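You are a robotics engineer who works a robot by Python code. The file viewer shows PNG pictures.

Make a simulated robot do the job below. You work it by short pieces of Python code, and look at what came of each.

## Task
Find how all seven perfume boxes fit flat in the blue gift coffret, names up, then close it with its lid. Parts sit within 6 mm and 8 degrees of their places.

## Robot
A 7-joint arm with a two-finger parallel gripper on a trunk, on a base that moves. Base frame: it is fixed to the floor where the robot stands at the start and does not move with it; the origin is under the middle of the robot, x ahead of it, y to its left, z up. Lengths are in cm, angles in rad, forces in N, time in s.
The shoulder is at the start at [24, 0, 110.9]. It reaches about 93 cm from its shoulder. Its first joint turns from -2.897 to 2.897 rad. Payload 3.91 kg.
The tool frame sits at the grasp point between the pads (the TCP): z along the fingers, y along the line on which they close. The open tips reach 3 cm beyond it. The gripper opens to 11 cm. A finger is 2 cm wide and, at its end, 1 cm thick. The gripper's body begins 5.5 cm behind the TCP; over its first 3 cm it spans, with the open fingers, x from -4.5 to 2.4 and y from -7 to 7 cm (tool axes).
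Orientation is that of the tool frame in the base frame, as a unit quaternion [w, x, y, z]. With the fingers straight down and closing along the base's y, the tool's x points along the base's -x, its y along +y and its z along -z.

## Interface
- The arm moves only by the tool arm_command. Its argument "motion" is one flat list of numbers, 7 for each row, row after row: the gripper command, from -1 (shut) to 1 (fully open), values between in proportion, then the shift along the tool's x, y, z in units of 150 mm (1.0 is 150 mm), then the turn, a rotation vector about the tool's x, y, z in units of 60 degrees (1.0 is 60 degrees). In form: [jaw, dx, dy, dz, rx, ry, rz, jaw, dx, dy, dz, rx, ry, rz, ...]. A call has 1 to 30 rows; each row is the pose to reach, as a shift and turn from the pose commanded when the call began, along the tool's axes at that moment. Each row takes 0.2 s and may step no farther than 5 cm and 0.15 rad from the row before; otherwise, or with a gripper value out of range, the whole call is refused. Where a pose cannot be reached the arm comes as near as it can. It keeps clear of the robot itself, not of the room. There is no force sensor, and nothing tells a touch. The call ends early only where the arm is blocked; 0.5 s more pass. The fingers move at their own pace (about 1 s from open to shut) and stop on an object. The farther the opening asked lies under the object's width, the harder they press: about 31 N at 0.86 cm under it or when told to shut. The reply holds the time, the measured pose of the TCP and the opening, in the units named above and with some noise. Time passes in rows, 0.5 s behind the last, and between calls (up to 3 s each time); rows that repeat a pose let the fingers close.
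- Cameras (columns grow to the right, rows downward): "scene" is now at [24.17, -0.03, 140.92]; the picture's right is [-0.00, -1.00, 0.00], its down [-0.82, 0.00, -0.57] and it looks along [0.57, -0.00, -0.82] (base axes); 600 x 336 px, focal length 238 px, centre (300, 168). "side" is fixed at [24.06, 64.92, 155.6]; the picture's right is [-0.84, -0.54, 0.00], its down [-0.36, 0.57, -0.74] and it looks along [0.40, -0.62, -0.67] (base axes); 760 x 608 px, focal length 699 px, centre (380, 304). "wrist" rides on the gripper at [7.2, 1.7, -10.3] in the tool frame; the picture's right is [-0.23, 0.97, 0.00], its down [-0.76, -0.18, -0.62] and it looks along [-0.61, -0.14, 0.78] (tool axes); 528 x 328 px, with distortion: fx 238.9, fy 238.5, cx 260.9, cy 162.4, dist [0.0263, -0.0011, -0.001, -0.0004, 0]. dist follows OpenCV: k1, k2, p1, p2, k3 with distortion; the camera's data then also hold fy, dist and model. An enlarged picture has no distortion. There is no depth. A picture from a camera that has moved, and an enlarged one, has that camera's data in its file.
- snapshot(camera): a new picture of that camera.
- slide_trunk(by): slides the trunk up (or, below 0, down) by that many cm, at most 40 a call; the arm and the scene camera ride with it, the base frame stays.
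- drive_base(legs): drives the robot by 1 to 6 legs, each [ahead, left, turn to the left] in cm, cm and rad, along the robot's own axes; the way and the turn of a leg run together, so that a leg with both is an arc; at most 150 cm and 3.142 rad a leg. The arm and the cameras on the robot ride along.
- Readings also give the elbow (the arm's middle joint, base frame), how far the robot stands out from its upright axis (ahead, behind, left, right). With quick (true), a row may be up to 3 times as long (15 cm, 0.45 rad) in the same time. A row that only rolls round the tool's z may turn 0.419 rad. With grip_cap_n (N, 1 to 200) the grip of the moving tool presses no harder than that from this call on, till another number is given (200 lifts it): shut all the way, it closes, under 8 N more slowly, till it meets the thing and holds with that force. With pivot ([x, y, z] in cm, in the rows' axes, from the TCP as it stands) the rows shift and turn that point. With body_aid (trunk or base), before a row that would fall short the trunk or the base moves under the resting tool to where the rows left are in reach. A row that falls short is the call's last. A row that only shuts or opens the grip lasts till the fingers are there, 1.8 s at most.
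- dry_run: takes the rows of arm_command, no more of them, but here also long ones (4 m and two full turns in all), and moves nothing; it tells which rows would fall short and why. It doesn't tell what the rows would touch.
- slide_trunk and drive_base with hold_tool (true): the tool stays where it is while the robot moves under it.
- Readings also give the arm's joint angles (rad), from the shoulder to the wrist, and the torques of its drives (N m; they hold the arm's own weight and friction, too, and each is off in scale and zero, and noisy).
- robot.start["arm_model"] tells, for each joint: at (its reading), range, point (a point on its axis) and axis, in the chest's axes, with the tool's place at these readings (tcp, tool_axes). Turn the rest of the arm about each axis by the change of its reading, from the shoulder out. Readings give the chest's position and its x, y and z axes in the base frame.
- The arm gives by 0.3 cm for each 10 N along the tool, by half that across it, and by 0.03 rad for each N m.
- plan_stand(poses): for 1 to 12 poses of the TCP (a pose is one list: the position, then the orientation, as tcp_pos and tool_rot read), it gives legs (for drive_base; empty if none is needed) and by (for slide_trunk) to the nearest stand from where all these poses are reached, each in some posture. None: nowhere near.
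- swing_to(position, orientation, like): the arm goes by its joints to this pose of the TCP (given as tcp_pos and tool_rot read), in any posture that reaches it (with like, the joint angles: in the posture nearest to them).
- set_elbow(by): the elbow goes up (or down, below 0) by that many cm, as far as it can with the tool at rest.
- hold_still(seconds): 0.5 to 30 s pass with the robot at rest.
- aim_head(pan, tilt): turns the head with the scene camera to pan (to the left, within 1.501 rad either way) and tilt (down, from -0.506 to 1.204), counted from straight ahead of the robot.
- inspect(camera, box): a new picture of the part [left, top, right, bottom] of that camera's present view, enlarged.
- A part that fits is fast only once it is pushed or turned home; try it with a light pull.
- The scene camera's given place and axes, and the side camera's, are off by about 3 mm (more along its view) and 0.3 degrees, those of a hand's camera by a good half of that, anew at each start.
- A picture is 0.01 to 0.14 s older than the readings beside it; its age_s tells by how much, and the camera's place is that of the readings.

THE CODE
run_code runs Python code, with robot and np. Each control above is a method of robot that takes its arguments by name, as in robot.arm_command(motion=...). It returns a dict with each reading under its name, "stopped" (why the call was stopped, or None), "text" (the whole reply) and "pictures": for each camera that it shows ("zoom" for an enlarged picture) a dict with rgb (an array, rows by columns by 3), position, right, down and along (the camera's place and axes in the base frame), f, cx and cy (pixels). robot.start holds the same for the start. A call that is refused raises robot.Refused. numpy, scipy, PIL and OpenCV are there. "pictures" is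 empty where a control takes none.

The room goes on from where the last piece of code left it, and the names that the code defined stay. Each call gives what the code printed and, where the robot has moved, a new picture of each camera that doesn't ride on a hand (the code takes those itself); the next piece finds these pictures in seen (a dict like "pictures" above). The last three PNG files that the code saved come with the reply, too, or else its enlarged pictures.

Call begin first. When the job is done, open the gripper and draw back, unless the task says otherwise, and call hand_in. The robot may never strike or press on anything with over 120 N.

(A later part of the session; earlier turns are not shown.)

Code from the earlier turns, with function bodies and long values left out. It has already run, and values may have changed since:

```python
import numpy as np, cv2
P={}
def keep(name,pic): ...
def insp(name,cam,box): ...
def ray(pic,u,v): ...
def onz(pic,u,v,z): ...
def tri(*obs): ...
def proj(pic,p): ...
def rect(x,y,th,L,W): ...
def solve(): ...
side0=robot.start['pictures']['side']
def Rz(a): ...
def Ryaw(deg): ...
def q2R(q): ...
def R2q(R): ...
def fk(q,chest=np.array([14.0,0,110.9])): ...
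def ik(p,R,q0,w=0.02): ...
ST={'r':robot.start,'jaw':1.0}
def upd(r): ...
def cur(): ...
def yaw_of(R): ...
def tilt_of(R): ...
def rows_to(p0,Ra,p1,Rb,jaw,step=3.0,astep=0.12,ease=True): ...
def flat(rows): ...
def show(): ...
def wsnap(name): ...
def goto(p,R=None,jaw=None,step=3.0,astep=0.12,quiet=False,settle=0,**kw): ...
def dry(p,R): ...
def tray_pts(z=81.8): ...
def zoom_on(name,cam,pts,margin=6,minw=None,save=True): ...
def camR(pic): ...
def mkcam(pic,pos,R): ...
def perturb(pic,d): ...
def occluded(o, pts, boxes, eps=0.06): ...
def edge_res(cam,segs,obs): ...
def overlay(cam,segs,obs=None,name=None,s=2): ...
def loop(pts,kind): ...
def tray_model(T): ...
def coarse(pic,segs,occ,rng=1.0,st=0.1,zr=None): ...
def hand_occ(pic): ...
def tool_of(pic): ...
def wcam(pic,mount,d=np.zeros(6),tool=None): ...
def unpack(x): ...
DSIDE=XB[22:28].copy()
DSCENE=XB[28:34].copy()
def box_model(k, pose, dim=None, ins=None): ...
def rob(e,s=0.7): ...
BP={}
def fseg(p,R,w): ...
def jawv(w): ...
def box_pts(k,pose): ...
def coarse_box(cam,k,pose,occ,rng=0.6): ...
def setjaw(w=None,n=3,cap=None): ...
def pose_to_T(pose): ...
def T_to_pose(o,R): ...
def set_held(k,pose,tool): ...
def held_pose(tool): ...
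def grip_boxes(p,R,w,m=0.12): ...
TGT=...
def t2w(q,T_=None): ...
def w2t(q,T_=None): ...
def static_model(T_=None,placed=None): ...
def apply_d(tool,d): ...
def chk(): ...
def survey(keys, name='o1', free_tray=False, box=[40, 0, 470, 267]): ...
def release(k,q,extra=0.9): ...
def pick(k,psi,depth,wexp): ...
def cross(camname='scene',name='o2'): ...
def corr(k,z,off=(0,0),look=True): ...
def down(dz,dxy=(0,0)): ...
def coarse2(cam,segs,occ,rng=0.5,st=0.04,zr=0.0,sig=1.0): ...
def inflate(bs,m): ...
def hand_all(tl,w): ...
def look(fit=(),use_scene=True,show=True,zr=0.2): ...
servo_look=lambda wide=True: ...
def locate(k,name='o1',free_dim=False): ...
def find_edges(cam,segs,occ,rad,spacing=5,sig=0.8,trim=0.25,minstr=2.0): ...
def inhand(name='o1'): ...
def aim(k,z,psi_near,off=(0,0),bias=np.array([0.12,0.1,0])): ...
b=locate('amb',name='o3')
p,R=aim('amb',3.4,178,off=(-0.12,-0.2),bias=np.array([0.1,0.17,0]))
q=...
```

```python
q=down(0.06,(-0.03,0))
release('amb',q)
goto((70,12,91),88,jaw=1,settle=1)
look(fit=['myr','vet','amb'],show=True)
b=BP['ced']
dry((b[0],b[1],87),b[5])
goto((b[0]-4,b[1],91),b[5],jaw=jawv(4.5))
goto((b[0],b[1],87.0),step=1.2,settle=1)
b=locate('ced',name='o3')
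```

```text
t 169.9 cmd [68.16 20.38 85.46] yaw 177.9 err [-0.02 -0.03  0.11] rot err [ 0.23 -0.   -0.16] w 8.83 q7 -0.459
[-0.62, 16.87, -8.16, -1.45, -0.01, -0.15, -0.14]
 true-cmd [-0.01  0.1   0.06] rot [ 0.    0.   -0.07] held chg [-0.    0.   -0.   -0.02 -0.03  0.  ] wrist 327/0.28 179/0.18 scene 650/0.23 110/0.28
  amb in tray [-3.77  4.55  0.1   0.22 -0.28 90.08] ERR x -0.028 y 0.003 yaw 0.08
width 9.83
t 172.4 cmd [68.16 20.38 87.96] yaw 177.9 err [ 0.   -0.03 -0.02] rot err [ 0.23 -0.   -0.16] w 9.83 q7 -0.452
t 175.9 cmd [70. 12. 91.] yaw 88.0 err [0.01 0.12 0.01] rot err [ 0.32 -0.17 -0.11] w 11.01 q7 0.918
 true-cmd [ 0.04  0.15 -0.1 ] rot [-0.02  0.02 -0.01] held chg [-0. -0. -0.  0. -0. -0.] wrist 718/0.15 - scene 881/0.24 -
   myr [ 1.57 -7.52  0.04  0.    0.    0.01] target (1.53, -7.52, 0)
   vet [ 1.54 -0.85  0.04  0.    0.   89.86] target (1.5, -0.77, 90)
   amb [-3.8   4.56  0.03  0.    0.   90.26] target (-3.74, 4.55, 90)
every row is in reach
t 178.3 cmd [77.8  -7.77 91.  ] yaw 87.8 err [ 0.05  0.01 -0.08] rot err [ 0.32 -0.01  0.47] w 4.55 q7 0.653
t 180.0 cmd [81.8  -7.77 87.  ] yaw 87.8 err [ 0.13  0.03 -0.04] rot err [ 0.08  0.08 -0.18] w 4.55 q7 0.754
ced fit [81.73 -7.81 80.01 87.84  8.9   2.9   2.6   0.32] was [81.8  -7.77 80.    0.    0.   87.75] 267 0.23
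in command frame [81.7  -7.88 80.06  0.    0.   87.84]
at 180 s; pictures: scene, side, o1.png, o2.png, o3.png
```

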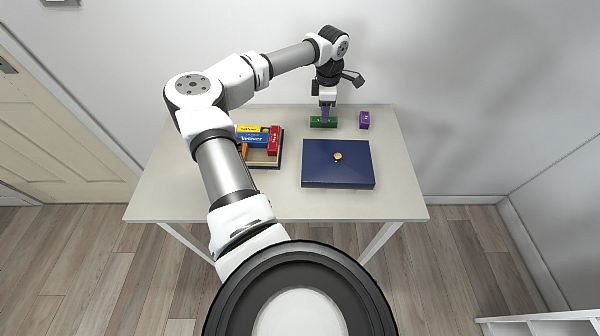

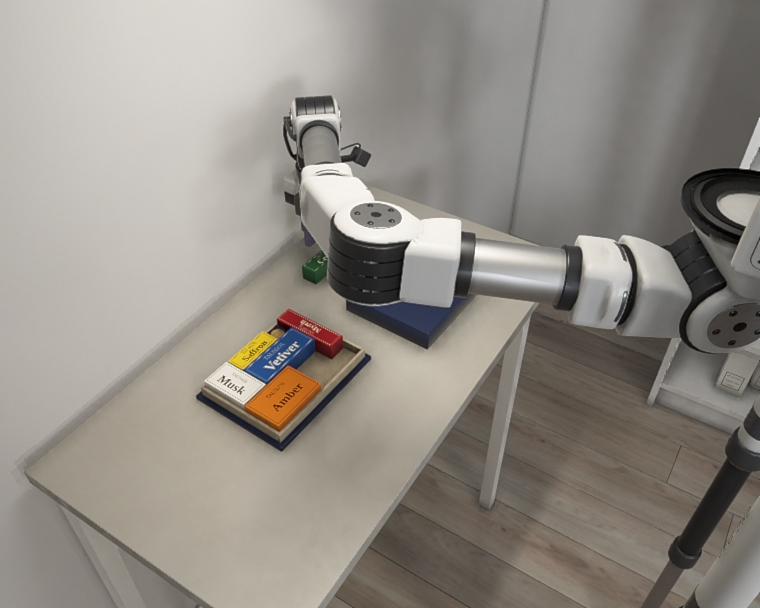

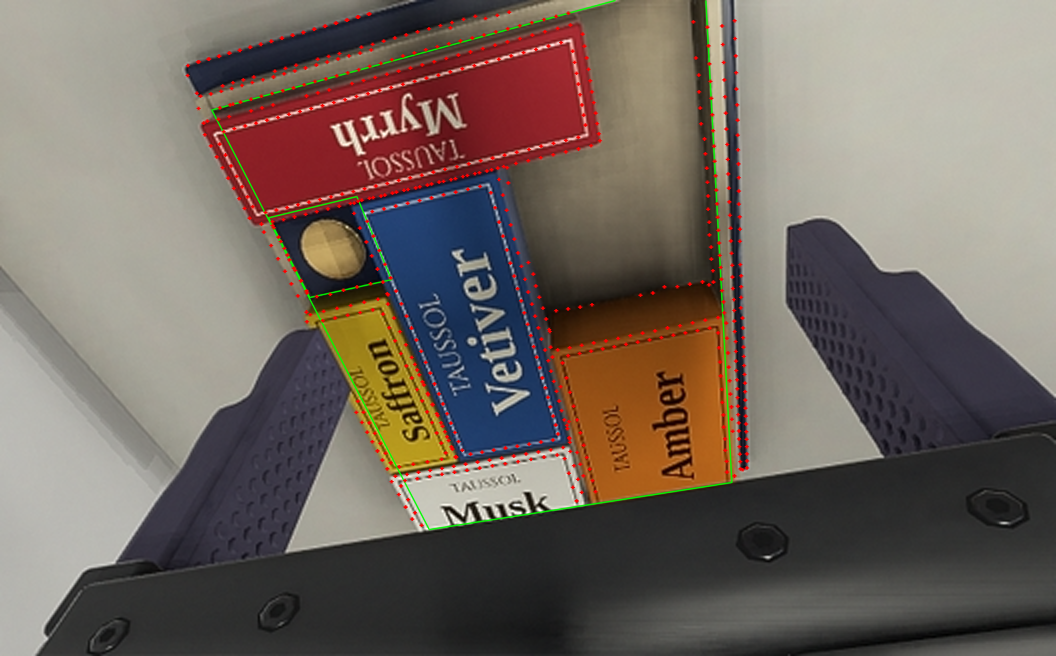

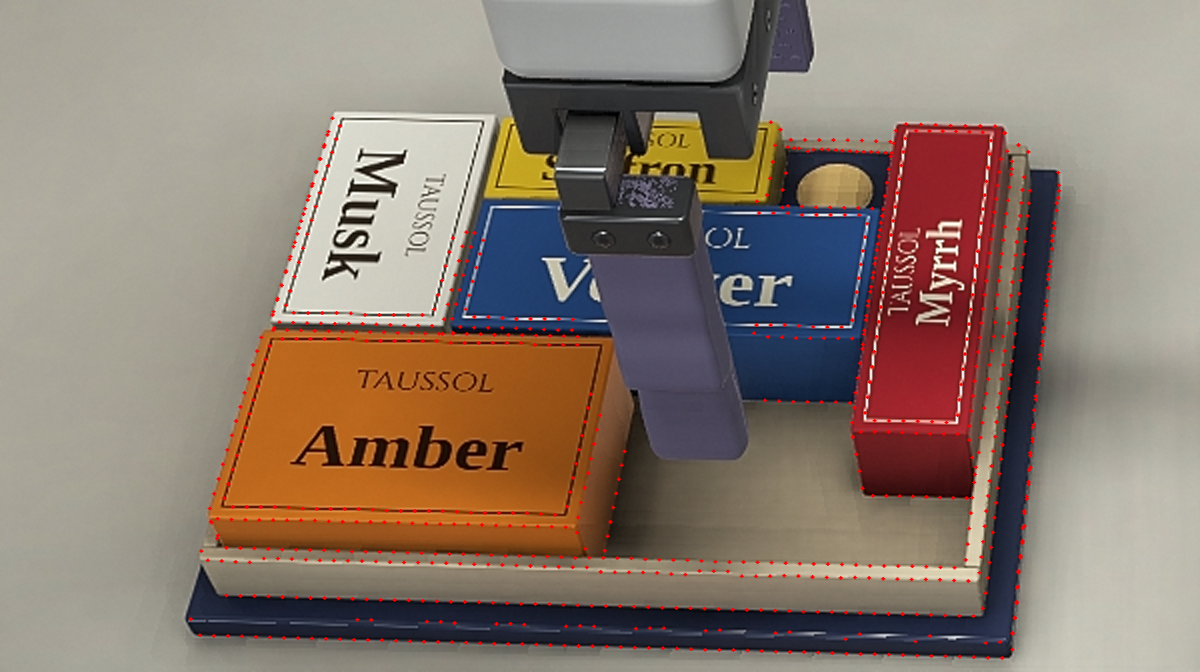

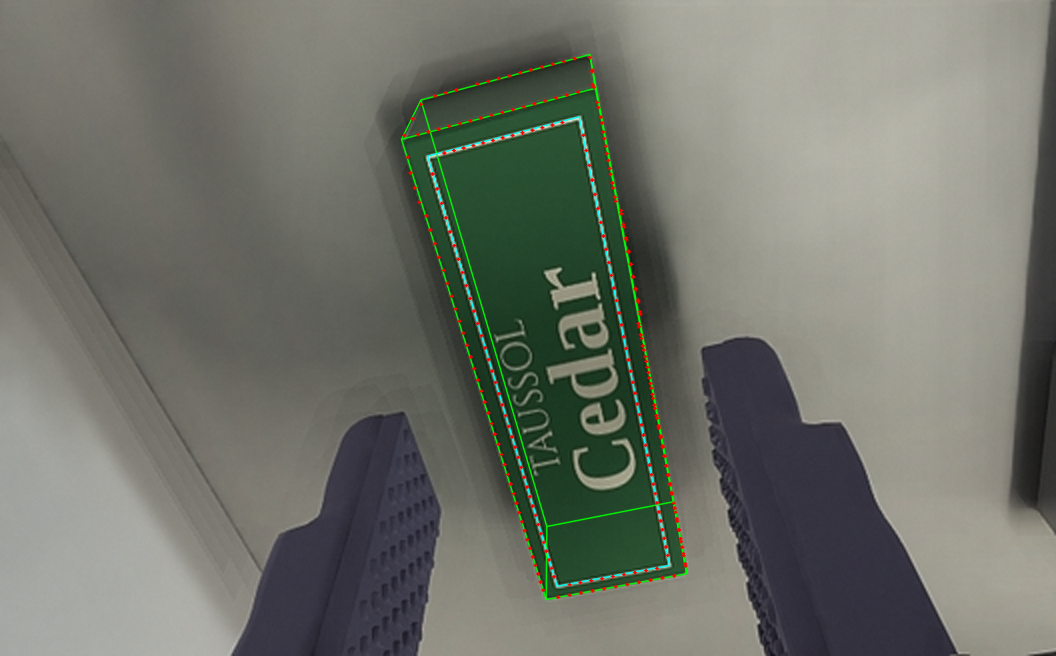

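```python
pick('ced',b[5],0.85,2.8)
TGT['ced']=(-5.27,-4.485,90)
goto((78,8,89),step=1.5); chk()
p,R=aim('ced',3.4,88,off=(-0.12,-0.1),bias=np.array([0.08,0.15,0])); print(p,yaw_of(R))
goto(p,R,step=1.2,astep=0.08,settle=1); chk()
q=look()
q=corr('ced',2.85,off=(-0.12,-0.1))
```

```text
t 181.3 cmd [81.7  -7.88 84.75] yaw 87.8 err [ 0.    0.   -0.15] rot err [ 0.24  0.08 -0.27] w 4.55 q7 0.747
width 2.8
t 183.3 cmd [81.7  -7.88 85.25] yaw 87.8 err [-0.01  0.   -0.04] rot err [ 0.24 -0.09  0.05] w 2.8 q7 0.74
in hand ced change [-0.03 -0.03  0.   -0.19  0.43  0.08] t [0.03 0.03 4.69] 217 0.22
t 185.2 cmd [81.7  -7.88 88.95] yaw 87.8 err [ 0.12  0.04 -0.04] rot err [ 0.24 -0.09  0.05] w 2.8 q7 0.745
in hand ced change [ 0.04 -0.    0.   -0.1  -0.78 -0.02] t [ 0.03 -0.    4.68] 217 0.13
t 188.3 cmd [78.  8. 89.] yaw 87.8 err [-0.13 -0.01  0.08] rot err [ 0.24 -0.09  0.05] w 2.8 q7 0.946
[66.17 11.3  88.83] 87.70527086599486
t 191.2 cmd [66.17 11.3  88.83] yaw 87.7 err [0.16 0.07 0.09] rot err [ 0.32 -0.17  0.19] w 2.8 q7 0.855
 true-cmd [ 0.18  0.22 -0.05] rot [-0.01 -0.02  0.05] held chg [-0.02 -0.    0.   -0.1   0.34  0.03] wrist 544/0.19 134/0.20 scene 547/0.30 115/0.36
  ced in tray [-5.31 -4.5   3.35 -0.14 -0.08 90.25] ERR x -0.040 y -0.015 yaw 0.25
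t 191.9 cmd [66.09 11.21 88.32] yaw 87.5 err [ 0.2   0.05 -0.04] rot err [ 0.32 -0.01 -0.05] w 2.8 q7 0.859
 true-cmd [ 0.17  0.18 -0.06] rot [-0.02 -0.02 -0.03] held chg [ 0.01  0.   -0.01 -0.02 -0.03  0.09] wrist 537/0.21 145/0.17 scene 525/0.29 115/0.36
  ced in tray [-5.4  -4.62  2.83 -0.08 -0.07 89.82] ERR x -0.130 y -0.130 yaw -0.18
at 192 s; pictures: scene, side, o1.png, o2.png
```

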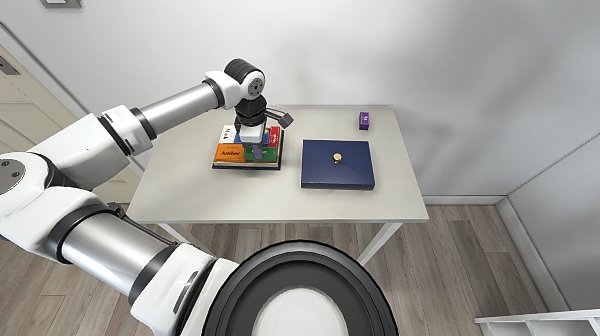

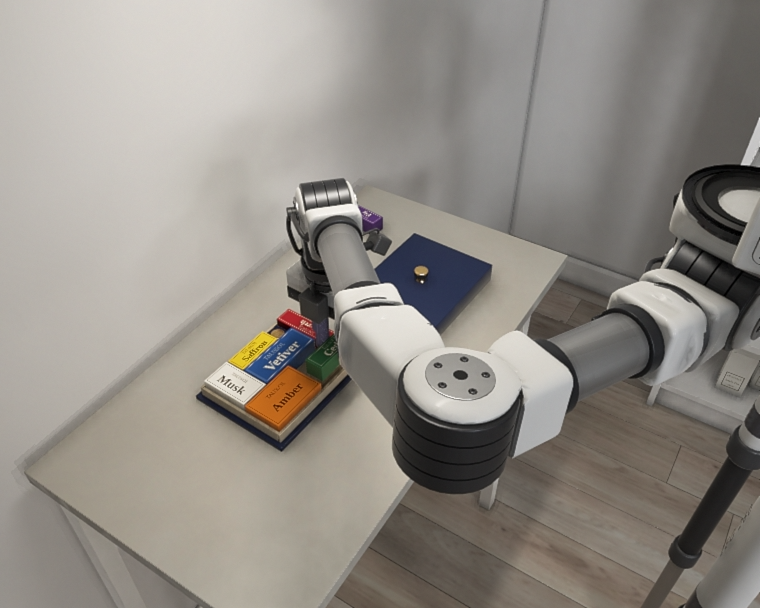

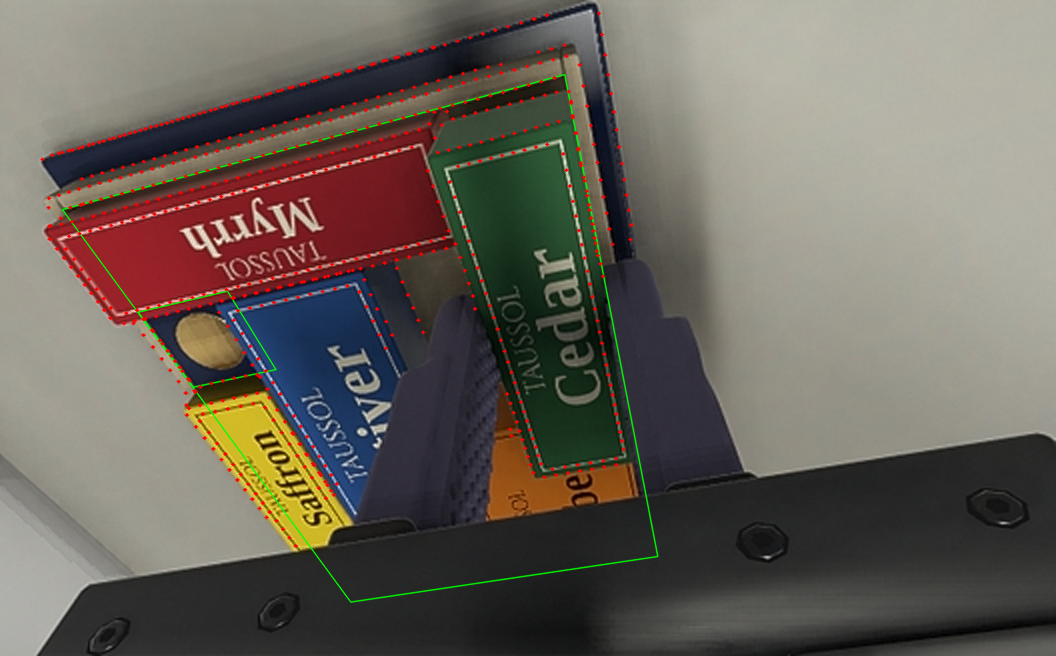

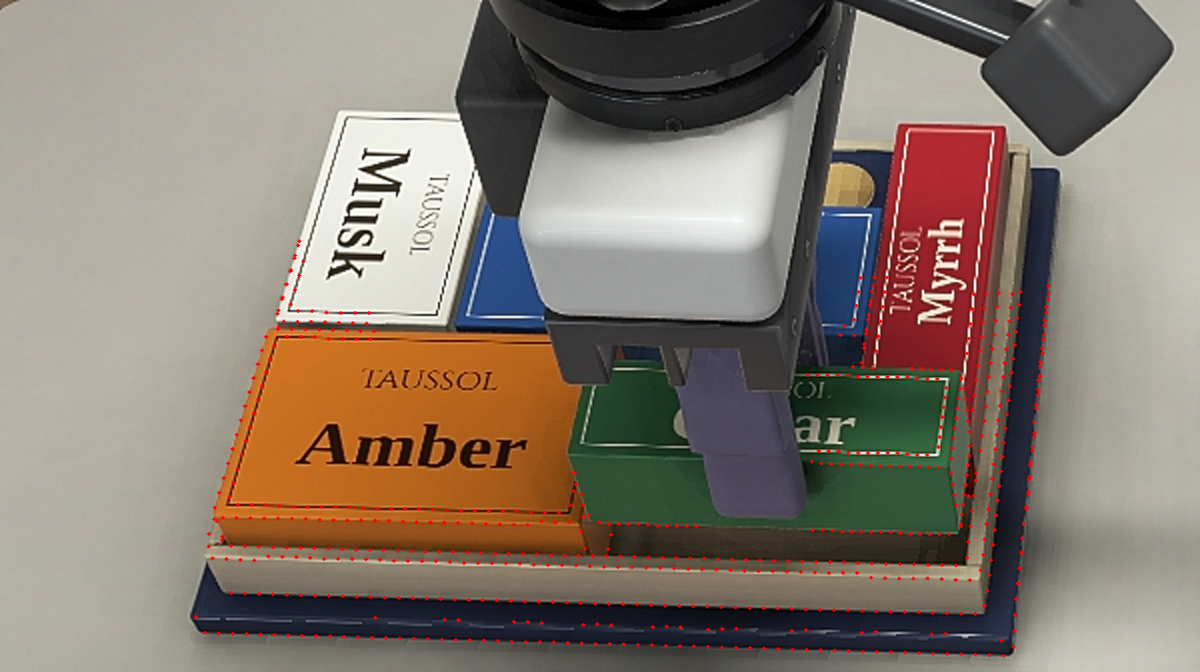

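```python
q=down(0.85,(0.05,0.05))
q=corr('ced',1.72,off=(0.04,0.01))
```

```text
t 193.3 cmd [66.14 11.26 87.47] yaw 87.5 err [-0.02  0.07 -0.  ] rot err [ 0.24 -0.09 -0.05] w 2.8 q7 0.855
[-0.49, 14.65, -7.45, -1.94, -0.04, -0.1, -0.16]
 true-cmd [ 0.05  0.1  -0.14] rot [-0.01 -0.02 -0.07] held chg [ 0.    0.   -0.01  0.06 -0.04  0.02] wrist 553/0.22 141/0.21 scene 492/0.30 108/0.37
  ced in tray [-5.46 -4.65  1.9  -0.15 -0.15 89.84] ERR x -0.191 y -0.165 yaw -0.16
t 193.8 cmd [66.38 11.43 87.3 ] yaw 87.6 err [-0.07 -0.01 -0.06] rot err [ 0.24 -0.09 -0.22] w 2.8 q7 0.862
 true-cmd [ 0.    0.14 -0.1 ] rot [-0.   -0.01 -0.  ] held chg [-0.02 -0.01  0.02 -0.03  0.39 -0.12] wrist 562/0.21 135/0.20 scene 500/0.29 108/0.35
  ced in tray [-5.3  -4.45  1.78 -0.23  0.2  89.71] ERR x -0.026 y 0.037 yaw -0.29
at 194 s; pictures: scene, side, o1.png, o2.png
```

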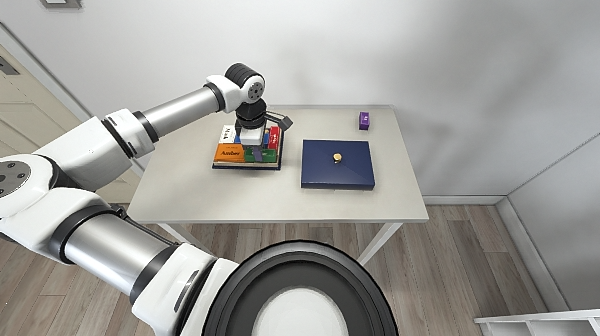

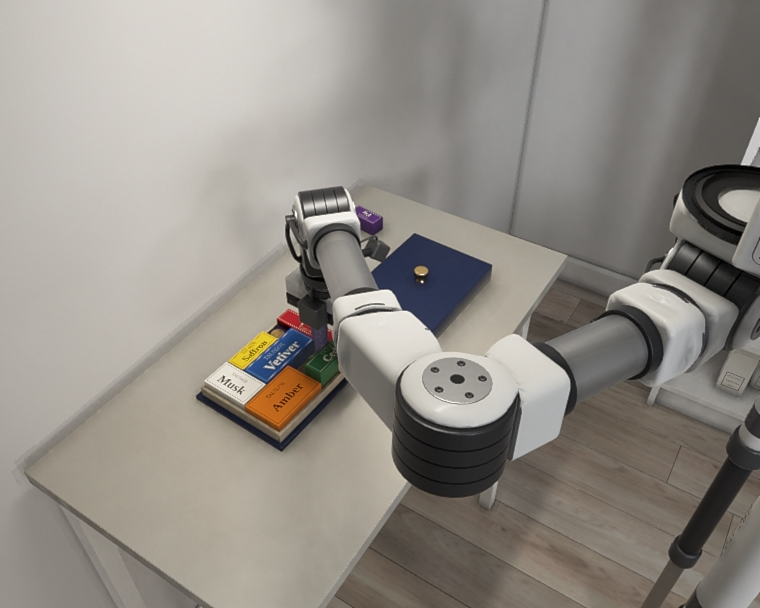

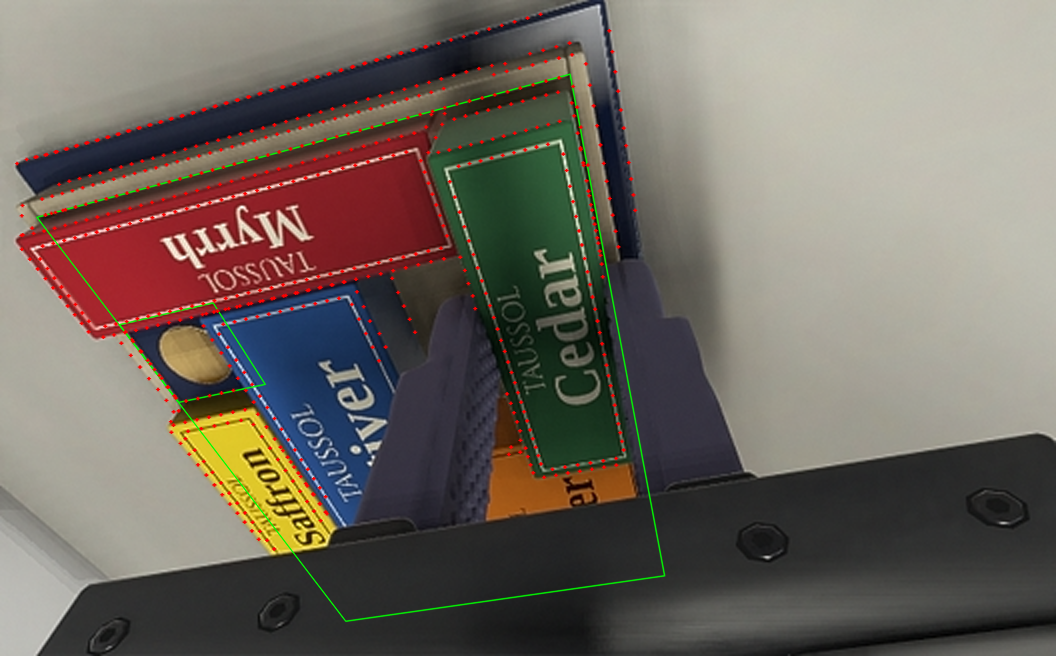

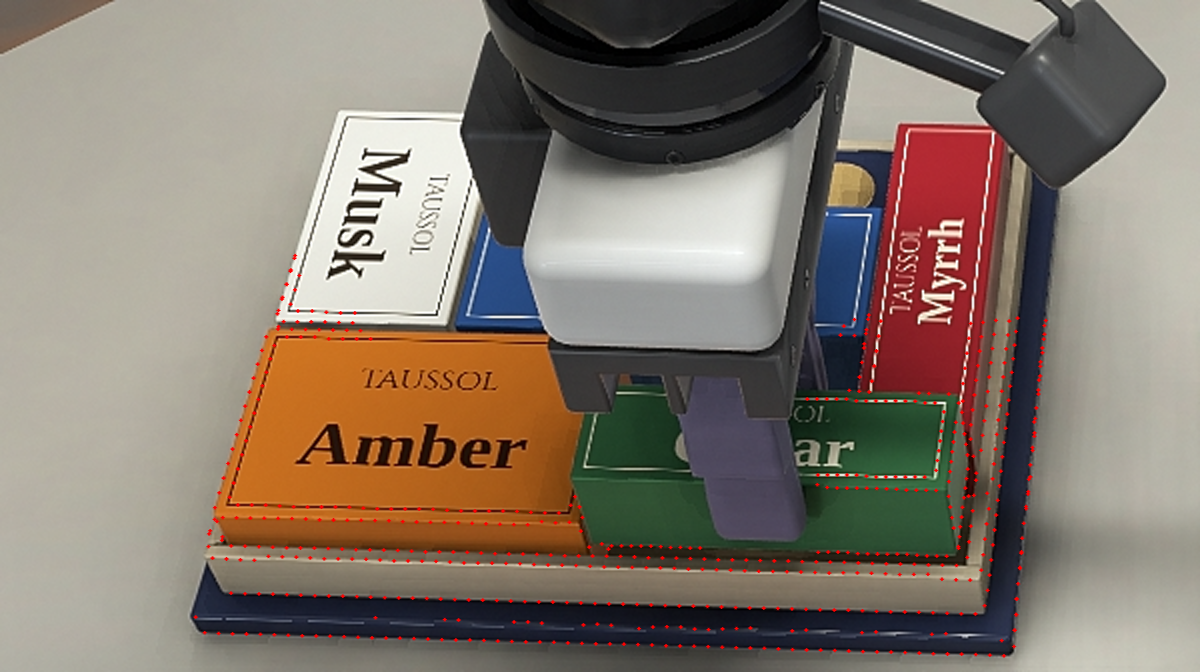

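```python
q=down(0.6,(0.05,0.0))
if abs(q[2]-1.18)<0.15 and abs(q[4])<1 and abs(q[3])<1:
    q=corr('ced',0.35,off=(0.02,0))
    q=corr('ced',0.08,off=(-0.02,-0.0))
```

```text
t 195.2 cmd [66.43 11.43 86.7 ] yaw 87.6 err [ 0.02 -0.09  0.04] rot err [ 0.32 -0.01 -0.22] w 2.8 q7 0.862
[-0.34, 14.78, -7.5, -1.57, -0.04, -0.11, -0.16]
 true-cmd [ 0.07  0.14 -0.06] rot [-0.01 -0.02 -0.04] held chg [-0.01  0.    0.    0.03  0.16 -0.06] wrist 578/0.21 141/0.19 scene 483/0.33 101/0.26
  ced in tray [-5.19 -4.44  1.22 -0.13  0.4  89.63] ERR x 0.083 y 0.045 yaw -0.37
t 196.5 cmd [66.36 11.38 85.83] yaw 88.0 err [-0.   -0.01 -0.02] rot err [ 0.32 -0.01 -0.1 ] w 2.8 q7 0.852
 true-cmd [ 0.04  0.19 -0.12] rot [-0.01 -0.02 -0.04] held chg [ 0.01 -0.02  0.02 -0.25 -0.18 -0.11] wrist 569/0.20 126/0.23 scene 432/0.30 78/0.34
  ced in tray [-5.28 -4.45  0.32 -0.32  0.21 90.02] ERR x -0.009 y 0.031 yaw 0.02
t 197.0 cmd [66.35 11.35 85.59] yaw 88.0 err [ 0.14 -0.04  0.1 ] rot err [ 0.32 -0.01 -0.08] w 2.8 q7 0.848
 true-cmd [ 0.16  0.12 -0.14] rot [ 0.01 -0.02 -0.07] held chg [-0.    0.    0.02  0.03  0.01  0.01] wrist 561/0.19 118/0.20 scene 433/0.31 73/0.25
  ced in tray [-5.17 -4.55  0.08 -0.32  0.2  90.02] ERR x 0.101 y -0.067 yaw 0.02
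at 197 s; pictures: scene, side, o1.png, o2.png
```

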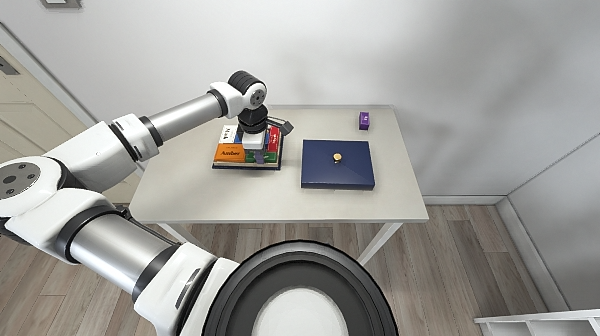

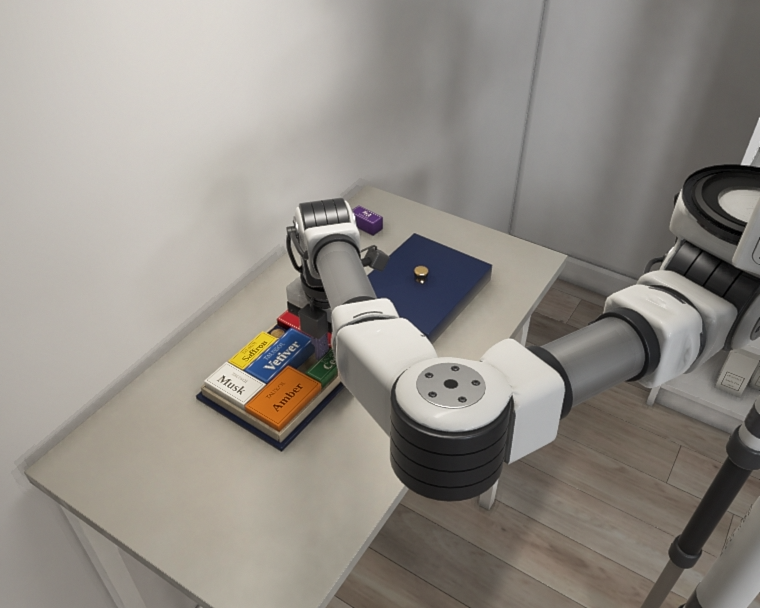

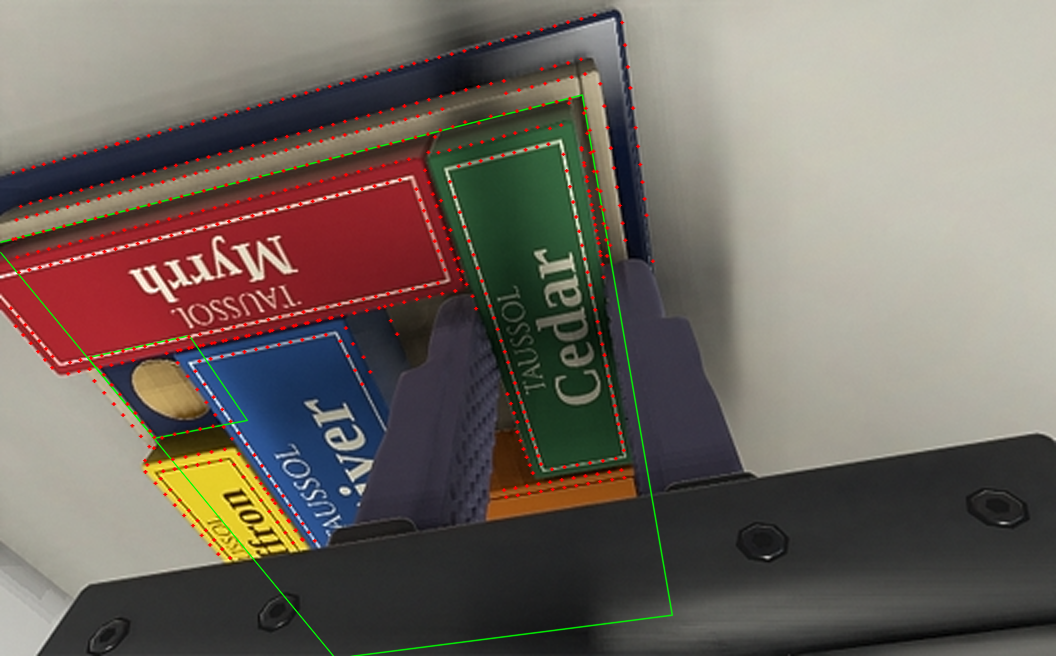

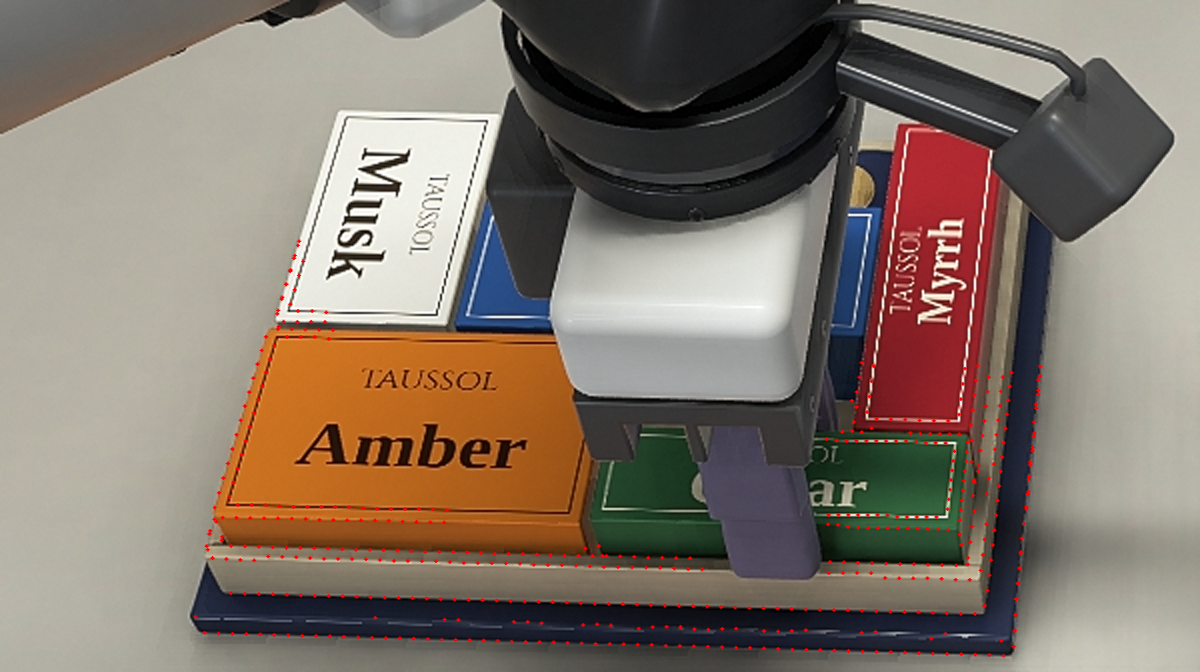

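```python
q=down(0.0,(-0.11,0.02))
if q[0]>-5.27: q=down(0.0,(-5.32-q[0],0))
```

```text
t 197.5 cmd [66.24 11.38 85.59] yaw 88.0 err [ 0.17 -0.06 -0.01] rot err [ 0.32 -0.01 -0.08] w 2.8 q7 0.85
[-0.59, 15.27, -7.66, -0.76, -0.13, -0.08, -0.16]
 true-cmd [ 0.14  0.21 -0.14] rot [ 0.01 -0.02 -0.1 ] held chg [ 0.    0.01  0.01  0.23 -0.12 -0.04] wrist 573/0.23 130/0.29 scene 434/0.30 81/0.24
  ced in tray [-5.3  -4.44  0.09 -0.17  0.05 89.98] ERR x -0.027 y 0.044 yaw -0.02
at 198 s; pictures: scene, side, o1.png, o2.png
```

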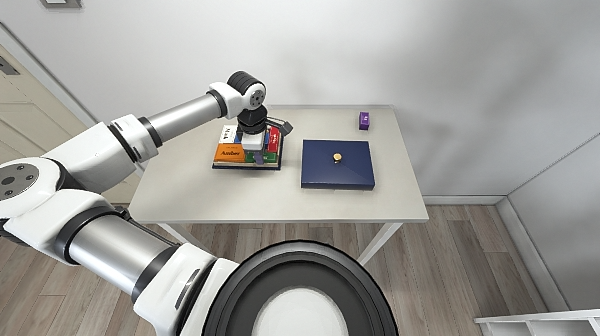

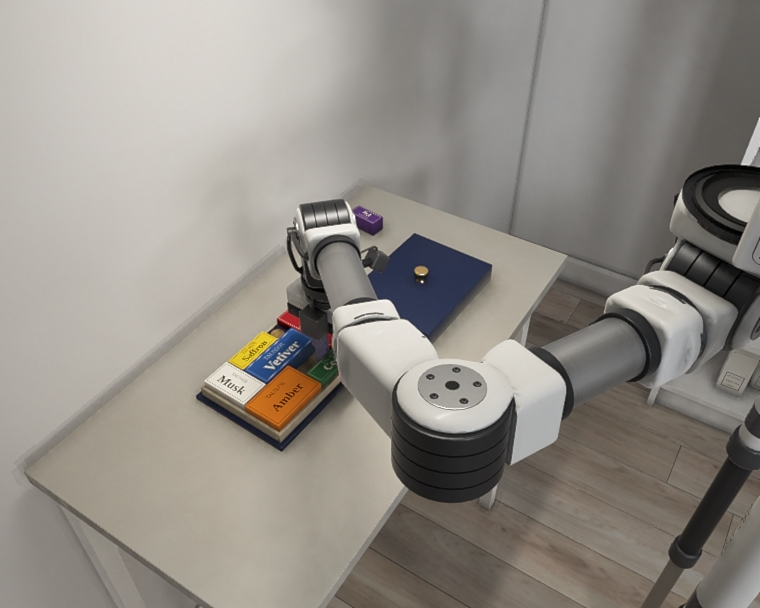

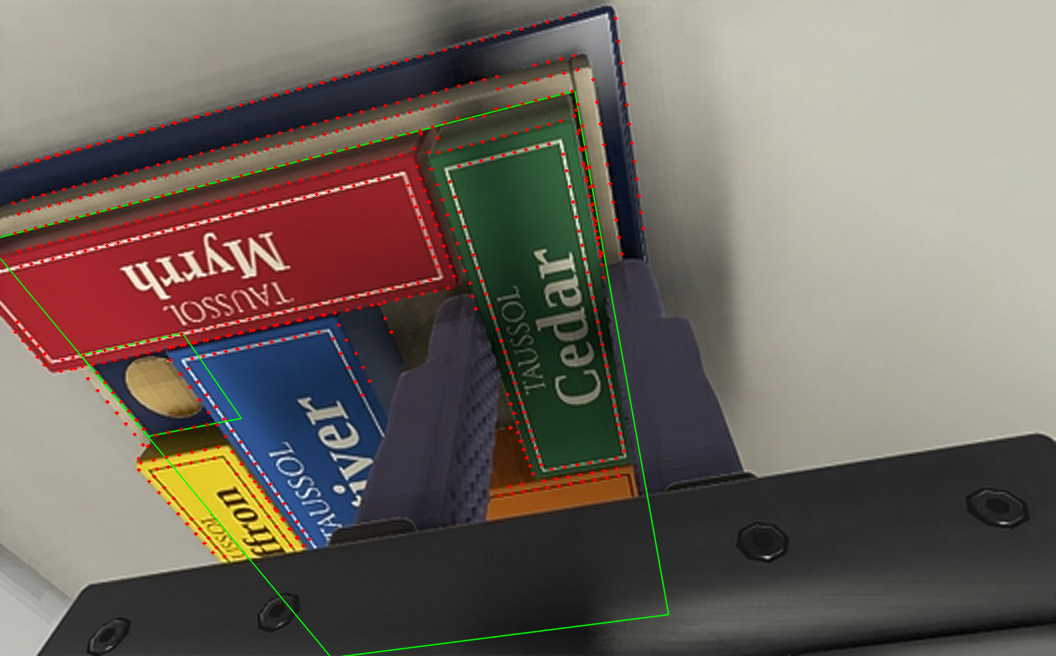

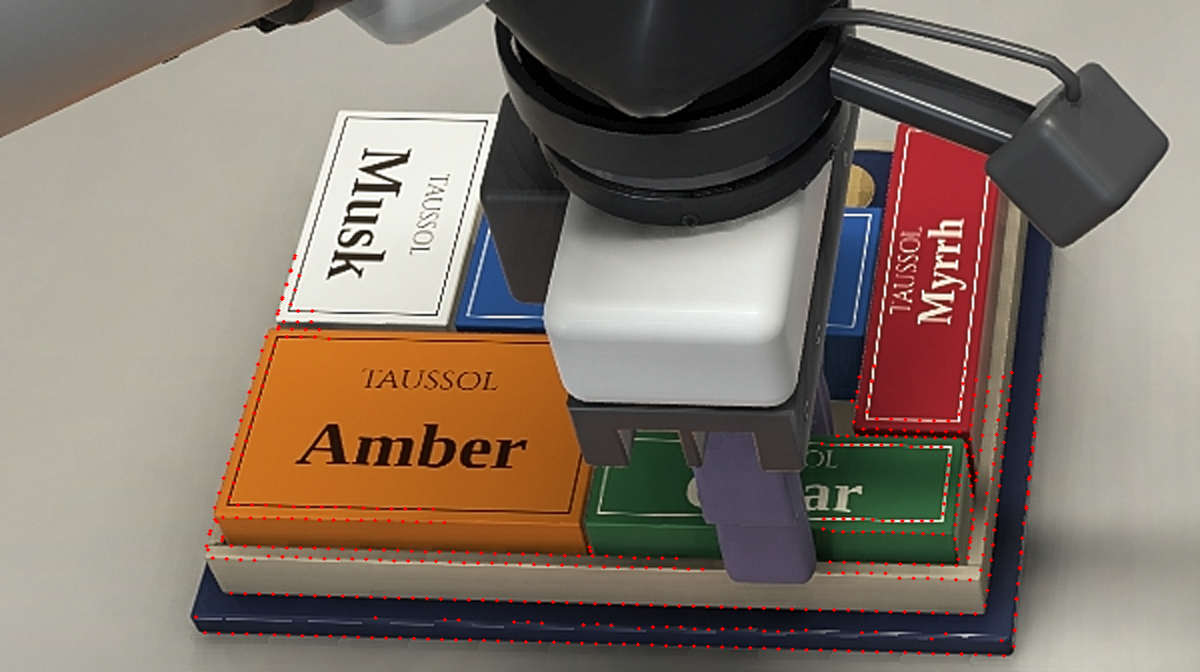

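```python
release('ced',q)
goto((69,11,91),88,jaw=1,settle=1)
look(fit=['myr','vet','amb','ced'],show=True,use_scene=True)
r=robot.inspect(camera='scene',box=[420,150,580,240]); keep('wallz',r['pictures']['zoom'])
```

```text
width 3.8
t 200.0 cmd [66.24 11.38 88.09] yaw 88.0 err [-0.01  0.08 -0.11] rot err [ 0.4  -0.09 -0.08] w 3.8 q7 0.853
t 201.2 cmd [69. 11. 91.] yaw 88.0 err [ 0.05  0.04 -0.03] rot err [ 0.32 -0.01 -0.11] w 11.01 q7 0.883
 true-cmd [ 0.05  0.12 -0.05] rot [-0.02  0.01  0.03] held chg [ 0.  0. -0.  0.  0.  0.] wrist 833/0.16 - scene 943/0.24 -
   myr [ 1.56 -7.52  0.06  0.    0.    0.01] target (1.53, -7.52, 0)
   vet [ 1.55 -0.85  0.03  0.    0.   89.86] target (1.5, -0.77, 90)
   amb [-3.79  4.57  0.02  0.    0.   90.18] target (-3.74, 4.55, 90)
   ced [-5.29 -4.42  0.04  0.    0.   90.07] target (-5.27, -4.485, 90)
at 201 s; pictures: scene, side, o1.png, o2.png, wallz.png
```

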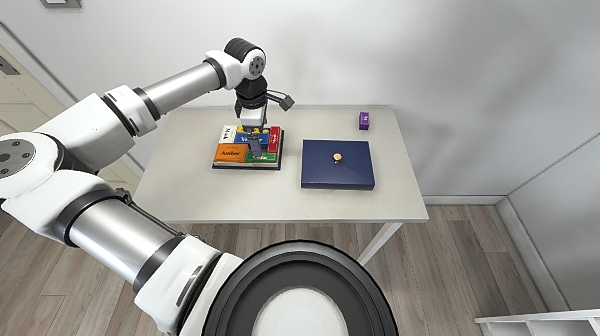

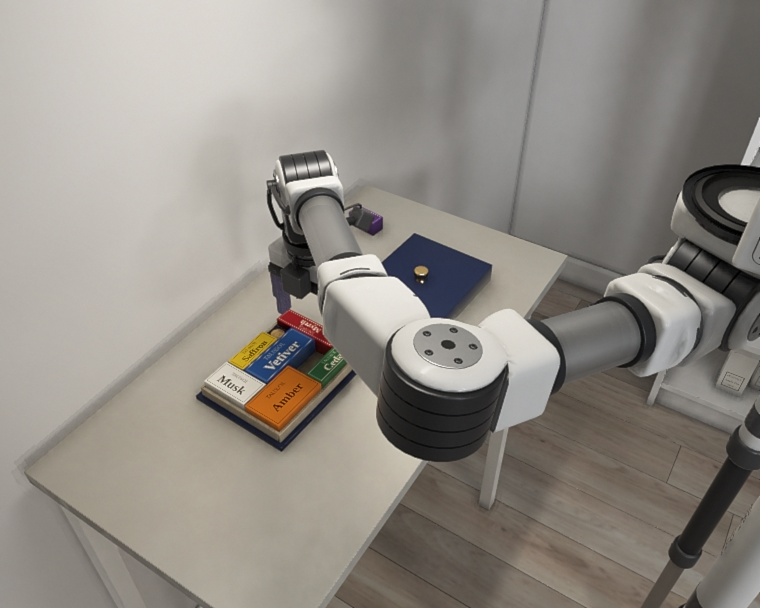

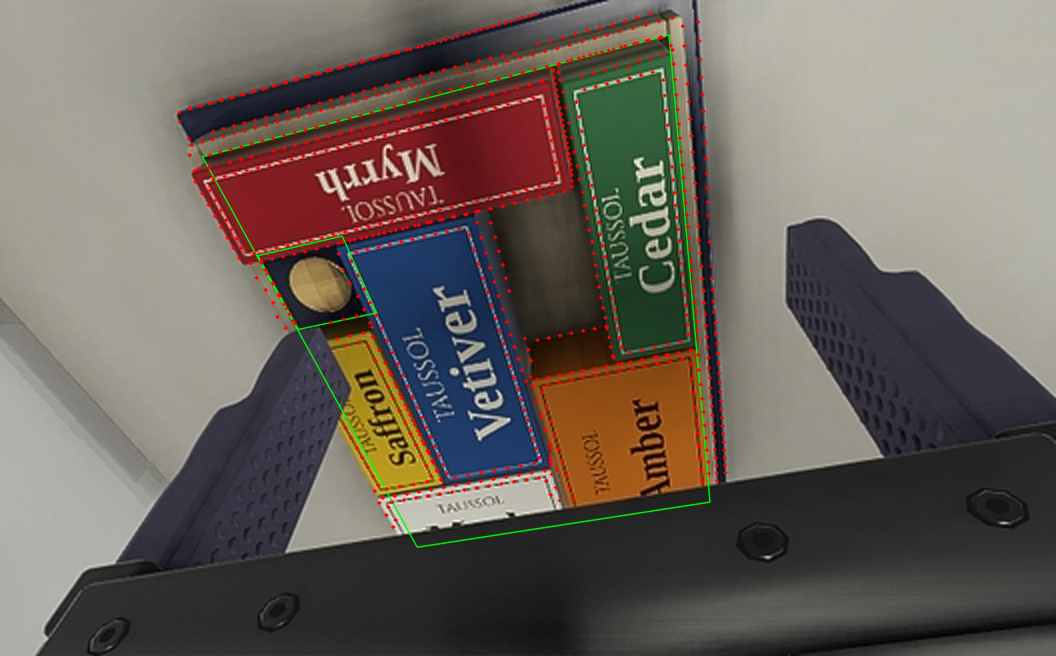

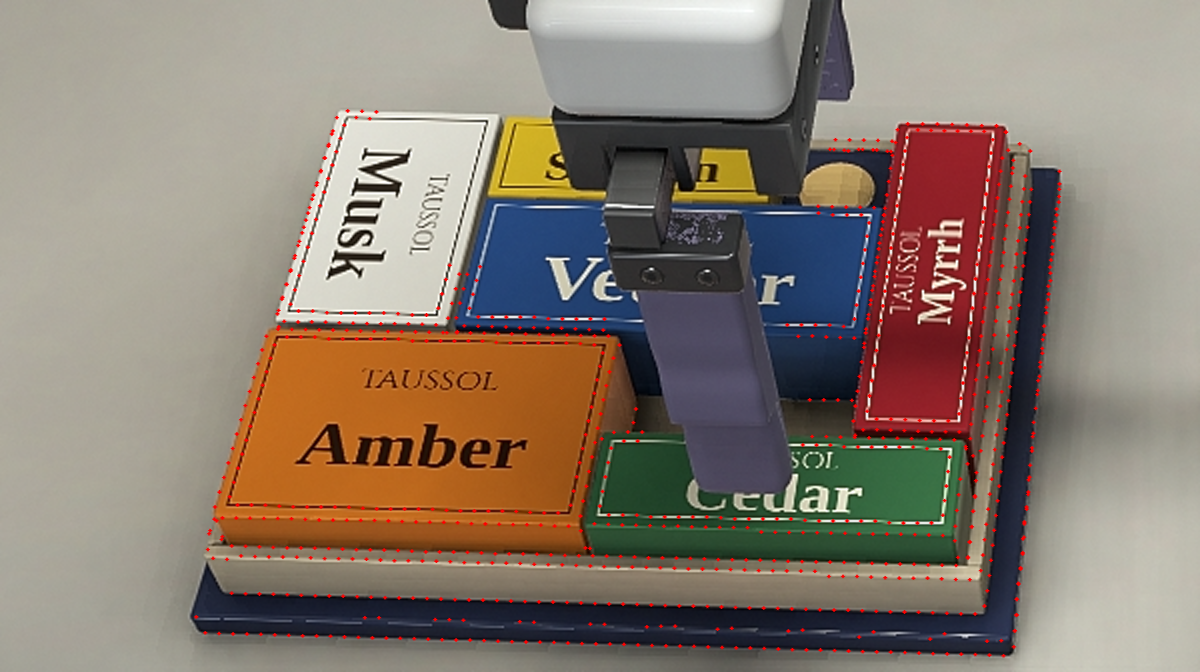

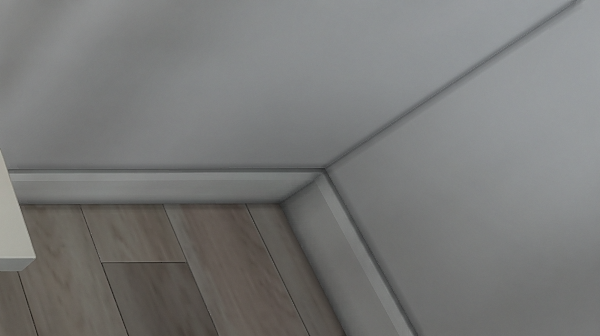

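```python
c=perturb(P['wallz'],DSCENE)
print('skirting foot',onz(c,60,205,0),onz(c,278,204,0))
o,d=ray(c,325,168); o2,d2=ray(perturb(side0,DSIDE),528,120)
t=np.linalg.solve(np.c_[d[:2],-d2[:2]],(o2-o)[:2]); print('room corner',o+t[0]*d)
for h in (8,10,12): print(h,onz(c,325,168,h))
```

```text
skirting foot [ 90.56 -86.03   0.  ] [  90.59 -123.13    0.  ]
room corner [  91.14 -122.92   11.93]
8 [  93.21 -126.74    8.  ]
10 [  92.16 -124.79   10.  ]
12 [  91.1  -122.85   12.  ]
at 201 s; pictures: none, as the robot has not moved
```

```python
b=BP['fig']
dry((b[0],b[1],85),b[5]+90)
goto((b[0]-4,b[1],91),b[5]+90,jaw=jawv(7.5))
goto((b[0]-0.1,b[1],86.8),step=1.0,settle=1)
b=locate('fig',name='o3')
```

```text
every row is in reach
t 204.4 cmd [ 78.57 -21.43  91.  ] yaw 82.4 err [-0.04 -0.13 -0.13] rot err [0.41 0.05 0.27] w 7.49 q7 0.609
t 206.4 cmd [ 82.47 -21.43  86.8 ] yaw 82.4 err [-0.01 -0.05 -0.04] rot err [0.5  0.13 0.35] w 7.49 q7 0.721
fig fit [ 82.52 -21.48  80.03  -7.43   5.9    2.9    2.6    0.32] was [ 82.57 -21.43  80.     0.     0.    -7.57] 321 0.31
in command frame [ 82.54 -21.44  80.13   0.     0.    -7.43]
at 206 s; pictures: scene, side, o3.png
```

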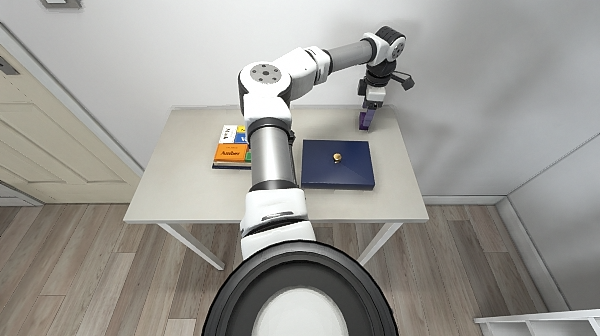

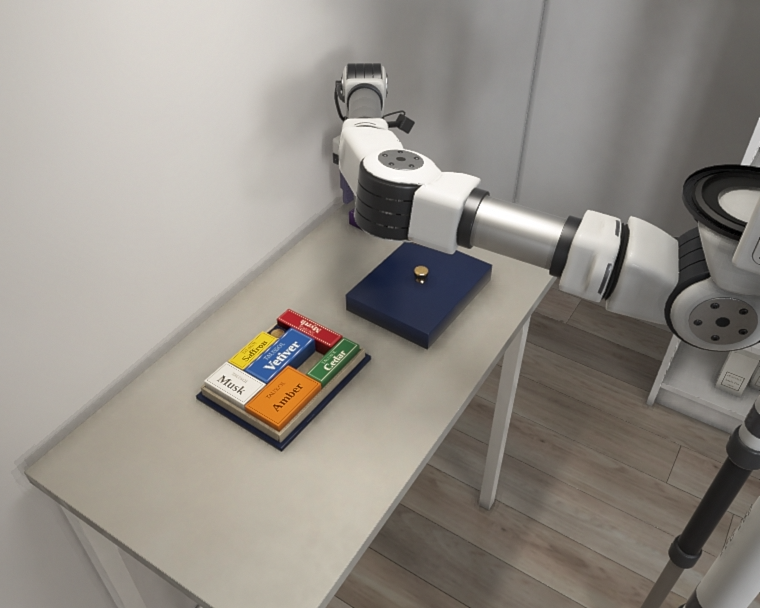

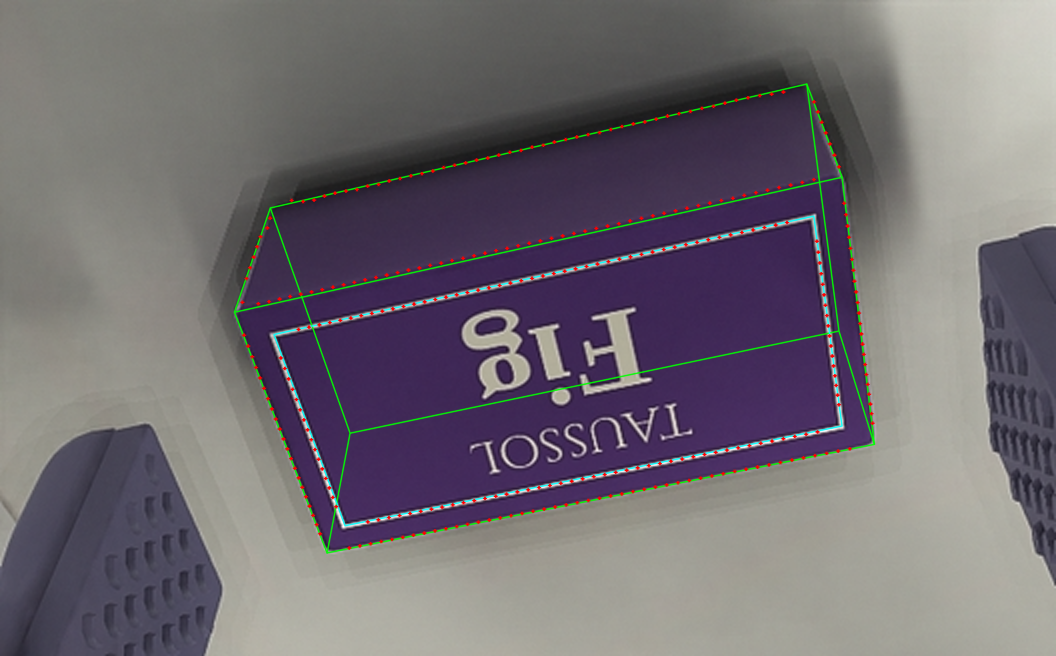

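```python
pick('fig',b[5]+90,0.65,5.8)
TGT['fig']=(-2.245,-2.975,90)
goto((77,-18,89.2),step=1.2); chk()
goto((76,6,89.2),0,step=1.5,astep=0.08); chk()
p,R=aim('fig',3.4,-2,bias=np.array([0.1,0.1,0])); print(p,yaw_of(R))
goto(p,R,step=1.2,astep=0.08,settle=1); chk()
q=look()
q=corr('fig',2.88)
```

```text
t 207.1 cmd [ 82.54 -21.44  84.95] yaw 82.6 err [-0.02  0.   -0.14] rot err [0.5  0.13 0.21] w 7.49 q7 0.719
width 5.79
t 209.2 cmd [ 82.54 -21.44  85.45] yaw 82.6 err [-0.07 -0.06 -0.12] rot err [ 0.16 -0.01 -0.11] w 5.79 q7 0.724
in hand fig change [-0.01 -0.02  0.04 -0.4   0.14 -0.04] t [0.02 0.01 4.78] 303 0.24
t 211.0 cmd [ 82.54 -21.44  89.15] yaw 82.6 err [-0.1   0.03 -0.06] rot err [ 0.15 -0.17 -0.11] w 5.79 q7 0.726
in hand fig change [ 0.02 -0.   -0.   -0.   -0.37 -0.17] t [ 0.02 -0.01  4.78] 298 0.28
t 213.0 cmd [ 77.  -18.   89.2] yaw 82.6 err [-0.02 -0.01  0.07] rot err [ 0.08 -0.09  0.05] w 5.79 q7 0.595
t 217.5 cmd [76.   6.  89.2] yaw 0.0 err [ 0.   -0.02  0.05] rot err [-0.11 -0.34  0.11] w 5.79 q7 2.398
[69.38 12.81 88.93] -2.0202727728228065
t 219.9 cmd [69.38 12.81 88.93] yaw -2.0 err [ 0.1   0.   -0.02] rot err [ 0.11 -0.    0.19] w 5.79 q7 2.496
 true-cmd [ 0.18  0.08 -0.06] rot [ 0.02 -0.    0.  ] held chg [-0.01  0.   -0.01 -0.15  0.61 -0.09] wrist 660/0.21 116/0.28 scene 718/0.26 103/0.36
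  fig in tray [ -2.18  -2.99   3.33  -0.45   0.97 -89.85] ERR x 0.067 y -0.012 yaw 0.15
t 220.8 cmd [69.31 12.82 88.48] yaw -2.2 err [0.08 0.09 0.04] rot err [ 0.11 -0.   -0.12] w 5.79 q7 2.503
 true-cmd [ 0.16  0.07 -0.08] rot [ 0.02 -0.01  0.03] held chg [ 0.   -0.   -0.01 -0.05  0.08 -0.05] wrist 641/0.24 109/0.26 scene 702/0.26 99/0.31
  fig in tray [ -2.26  -2.99   2.85  -0.57   1.12 -90.41] ERR x -0.016 y -0.016 yaw -0.41
at 221 s; pictures: scene, side, o1.png, o2.png
```

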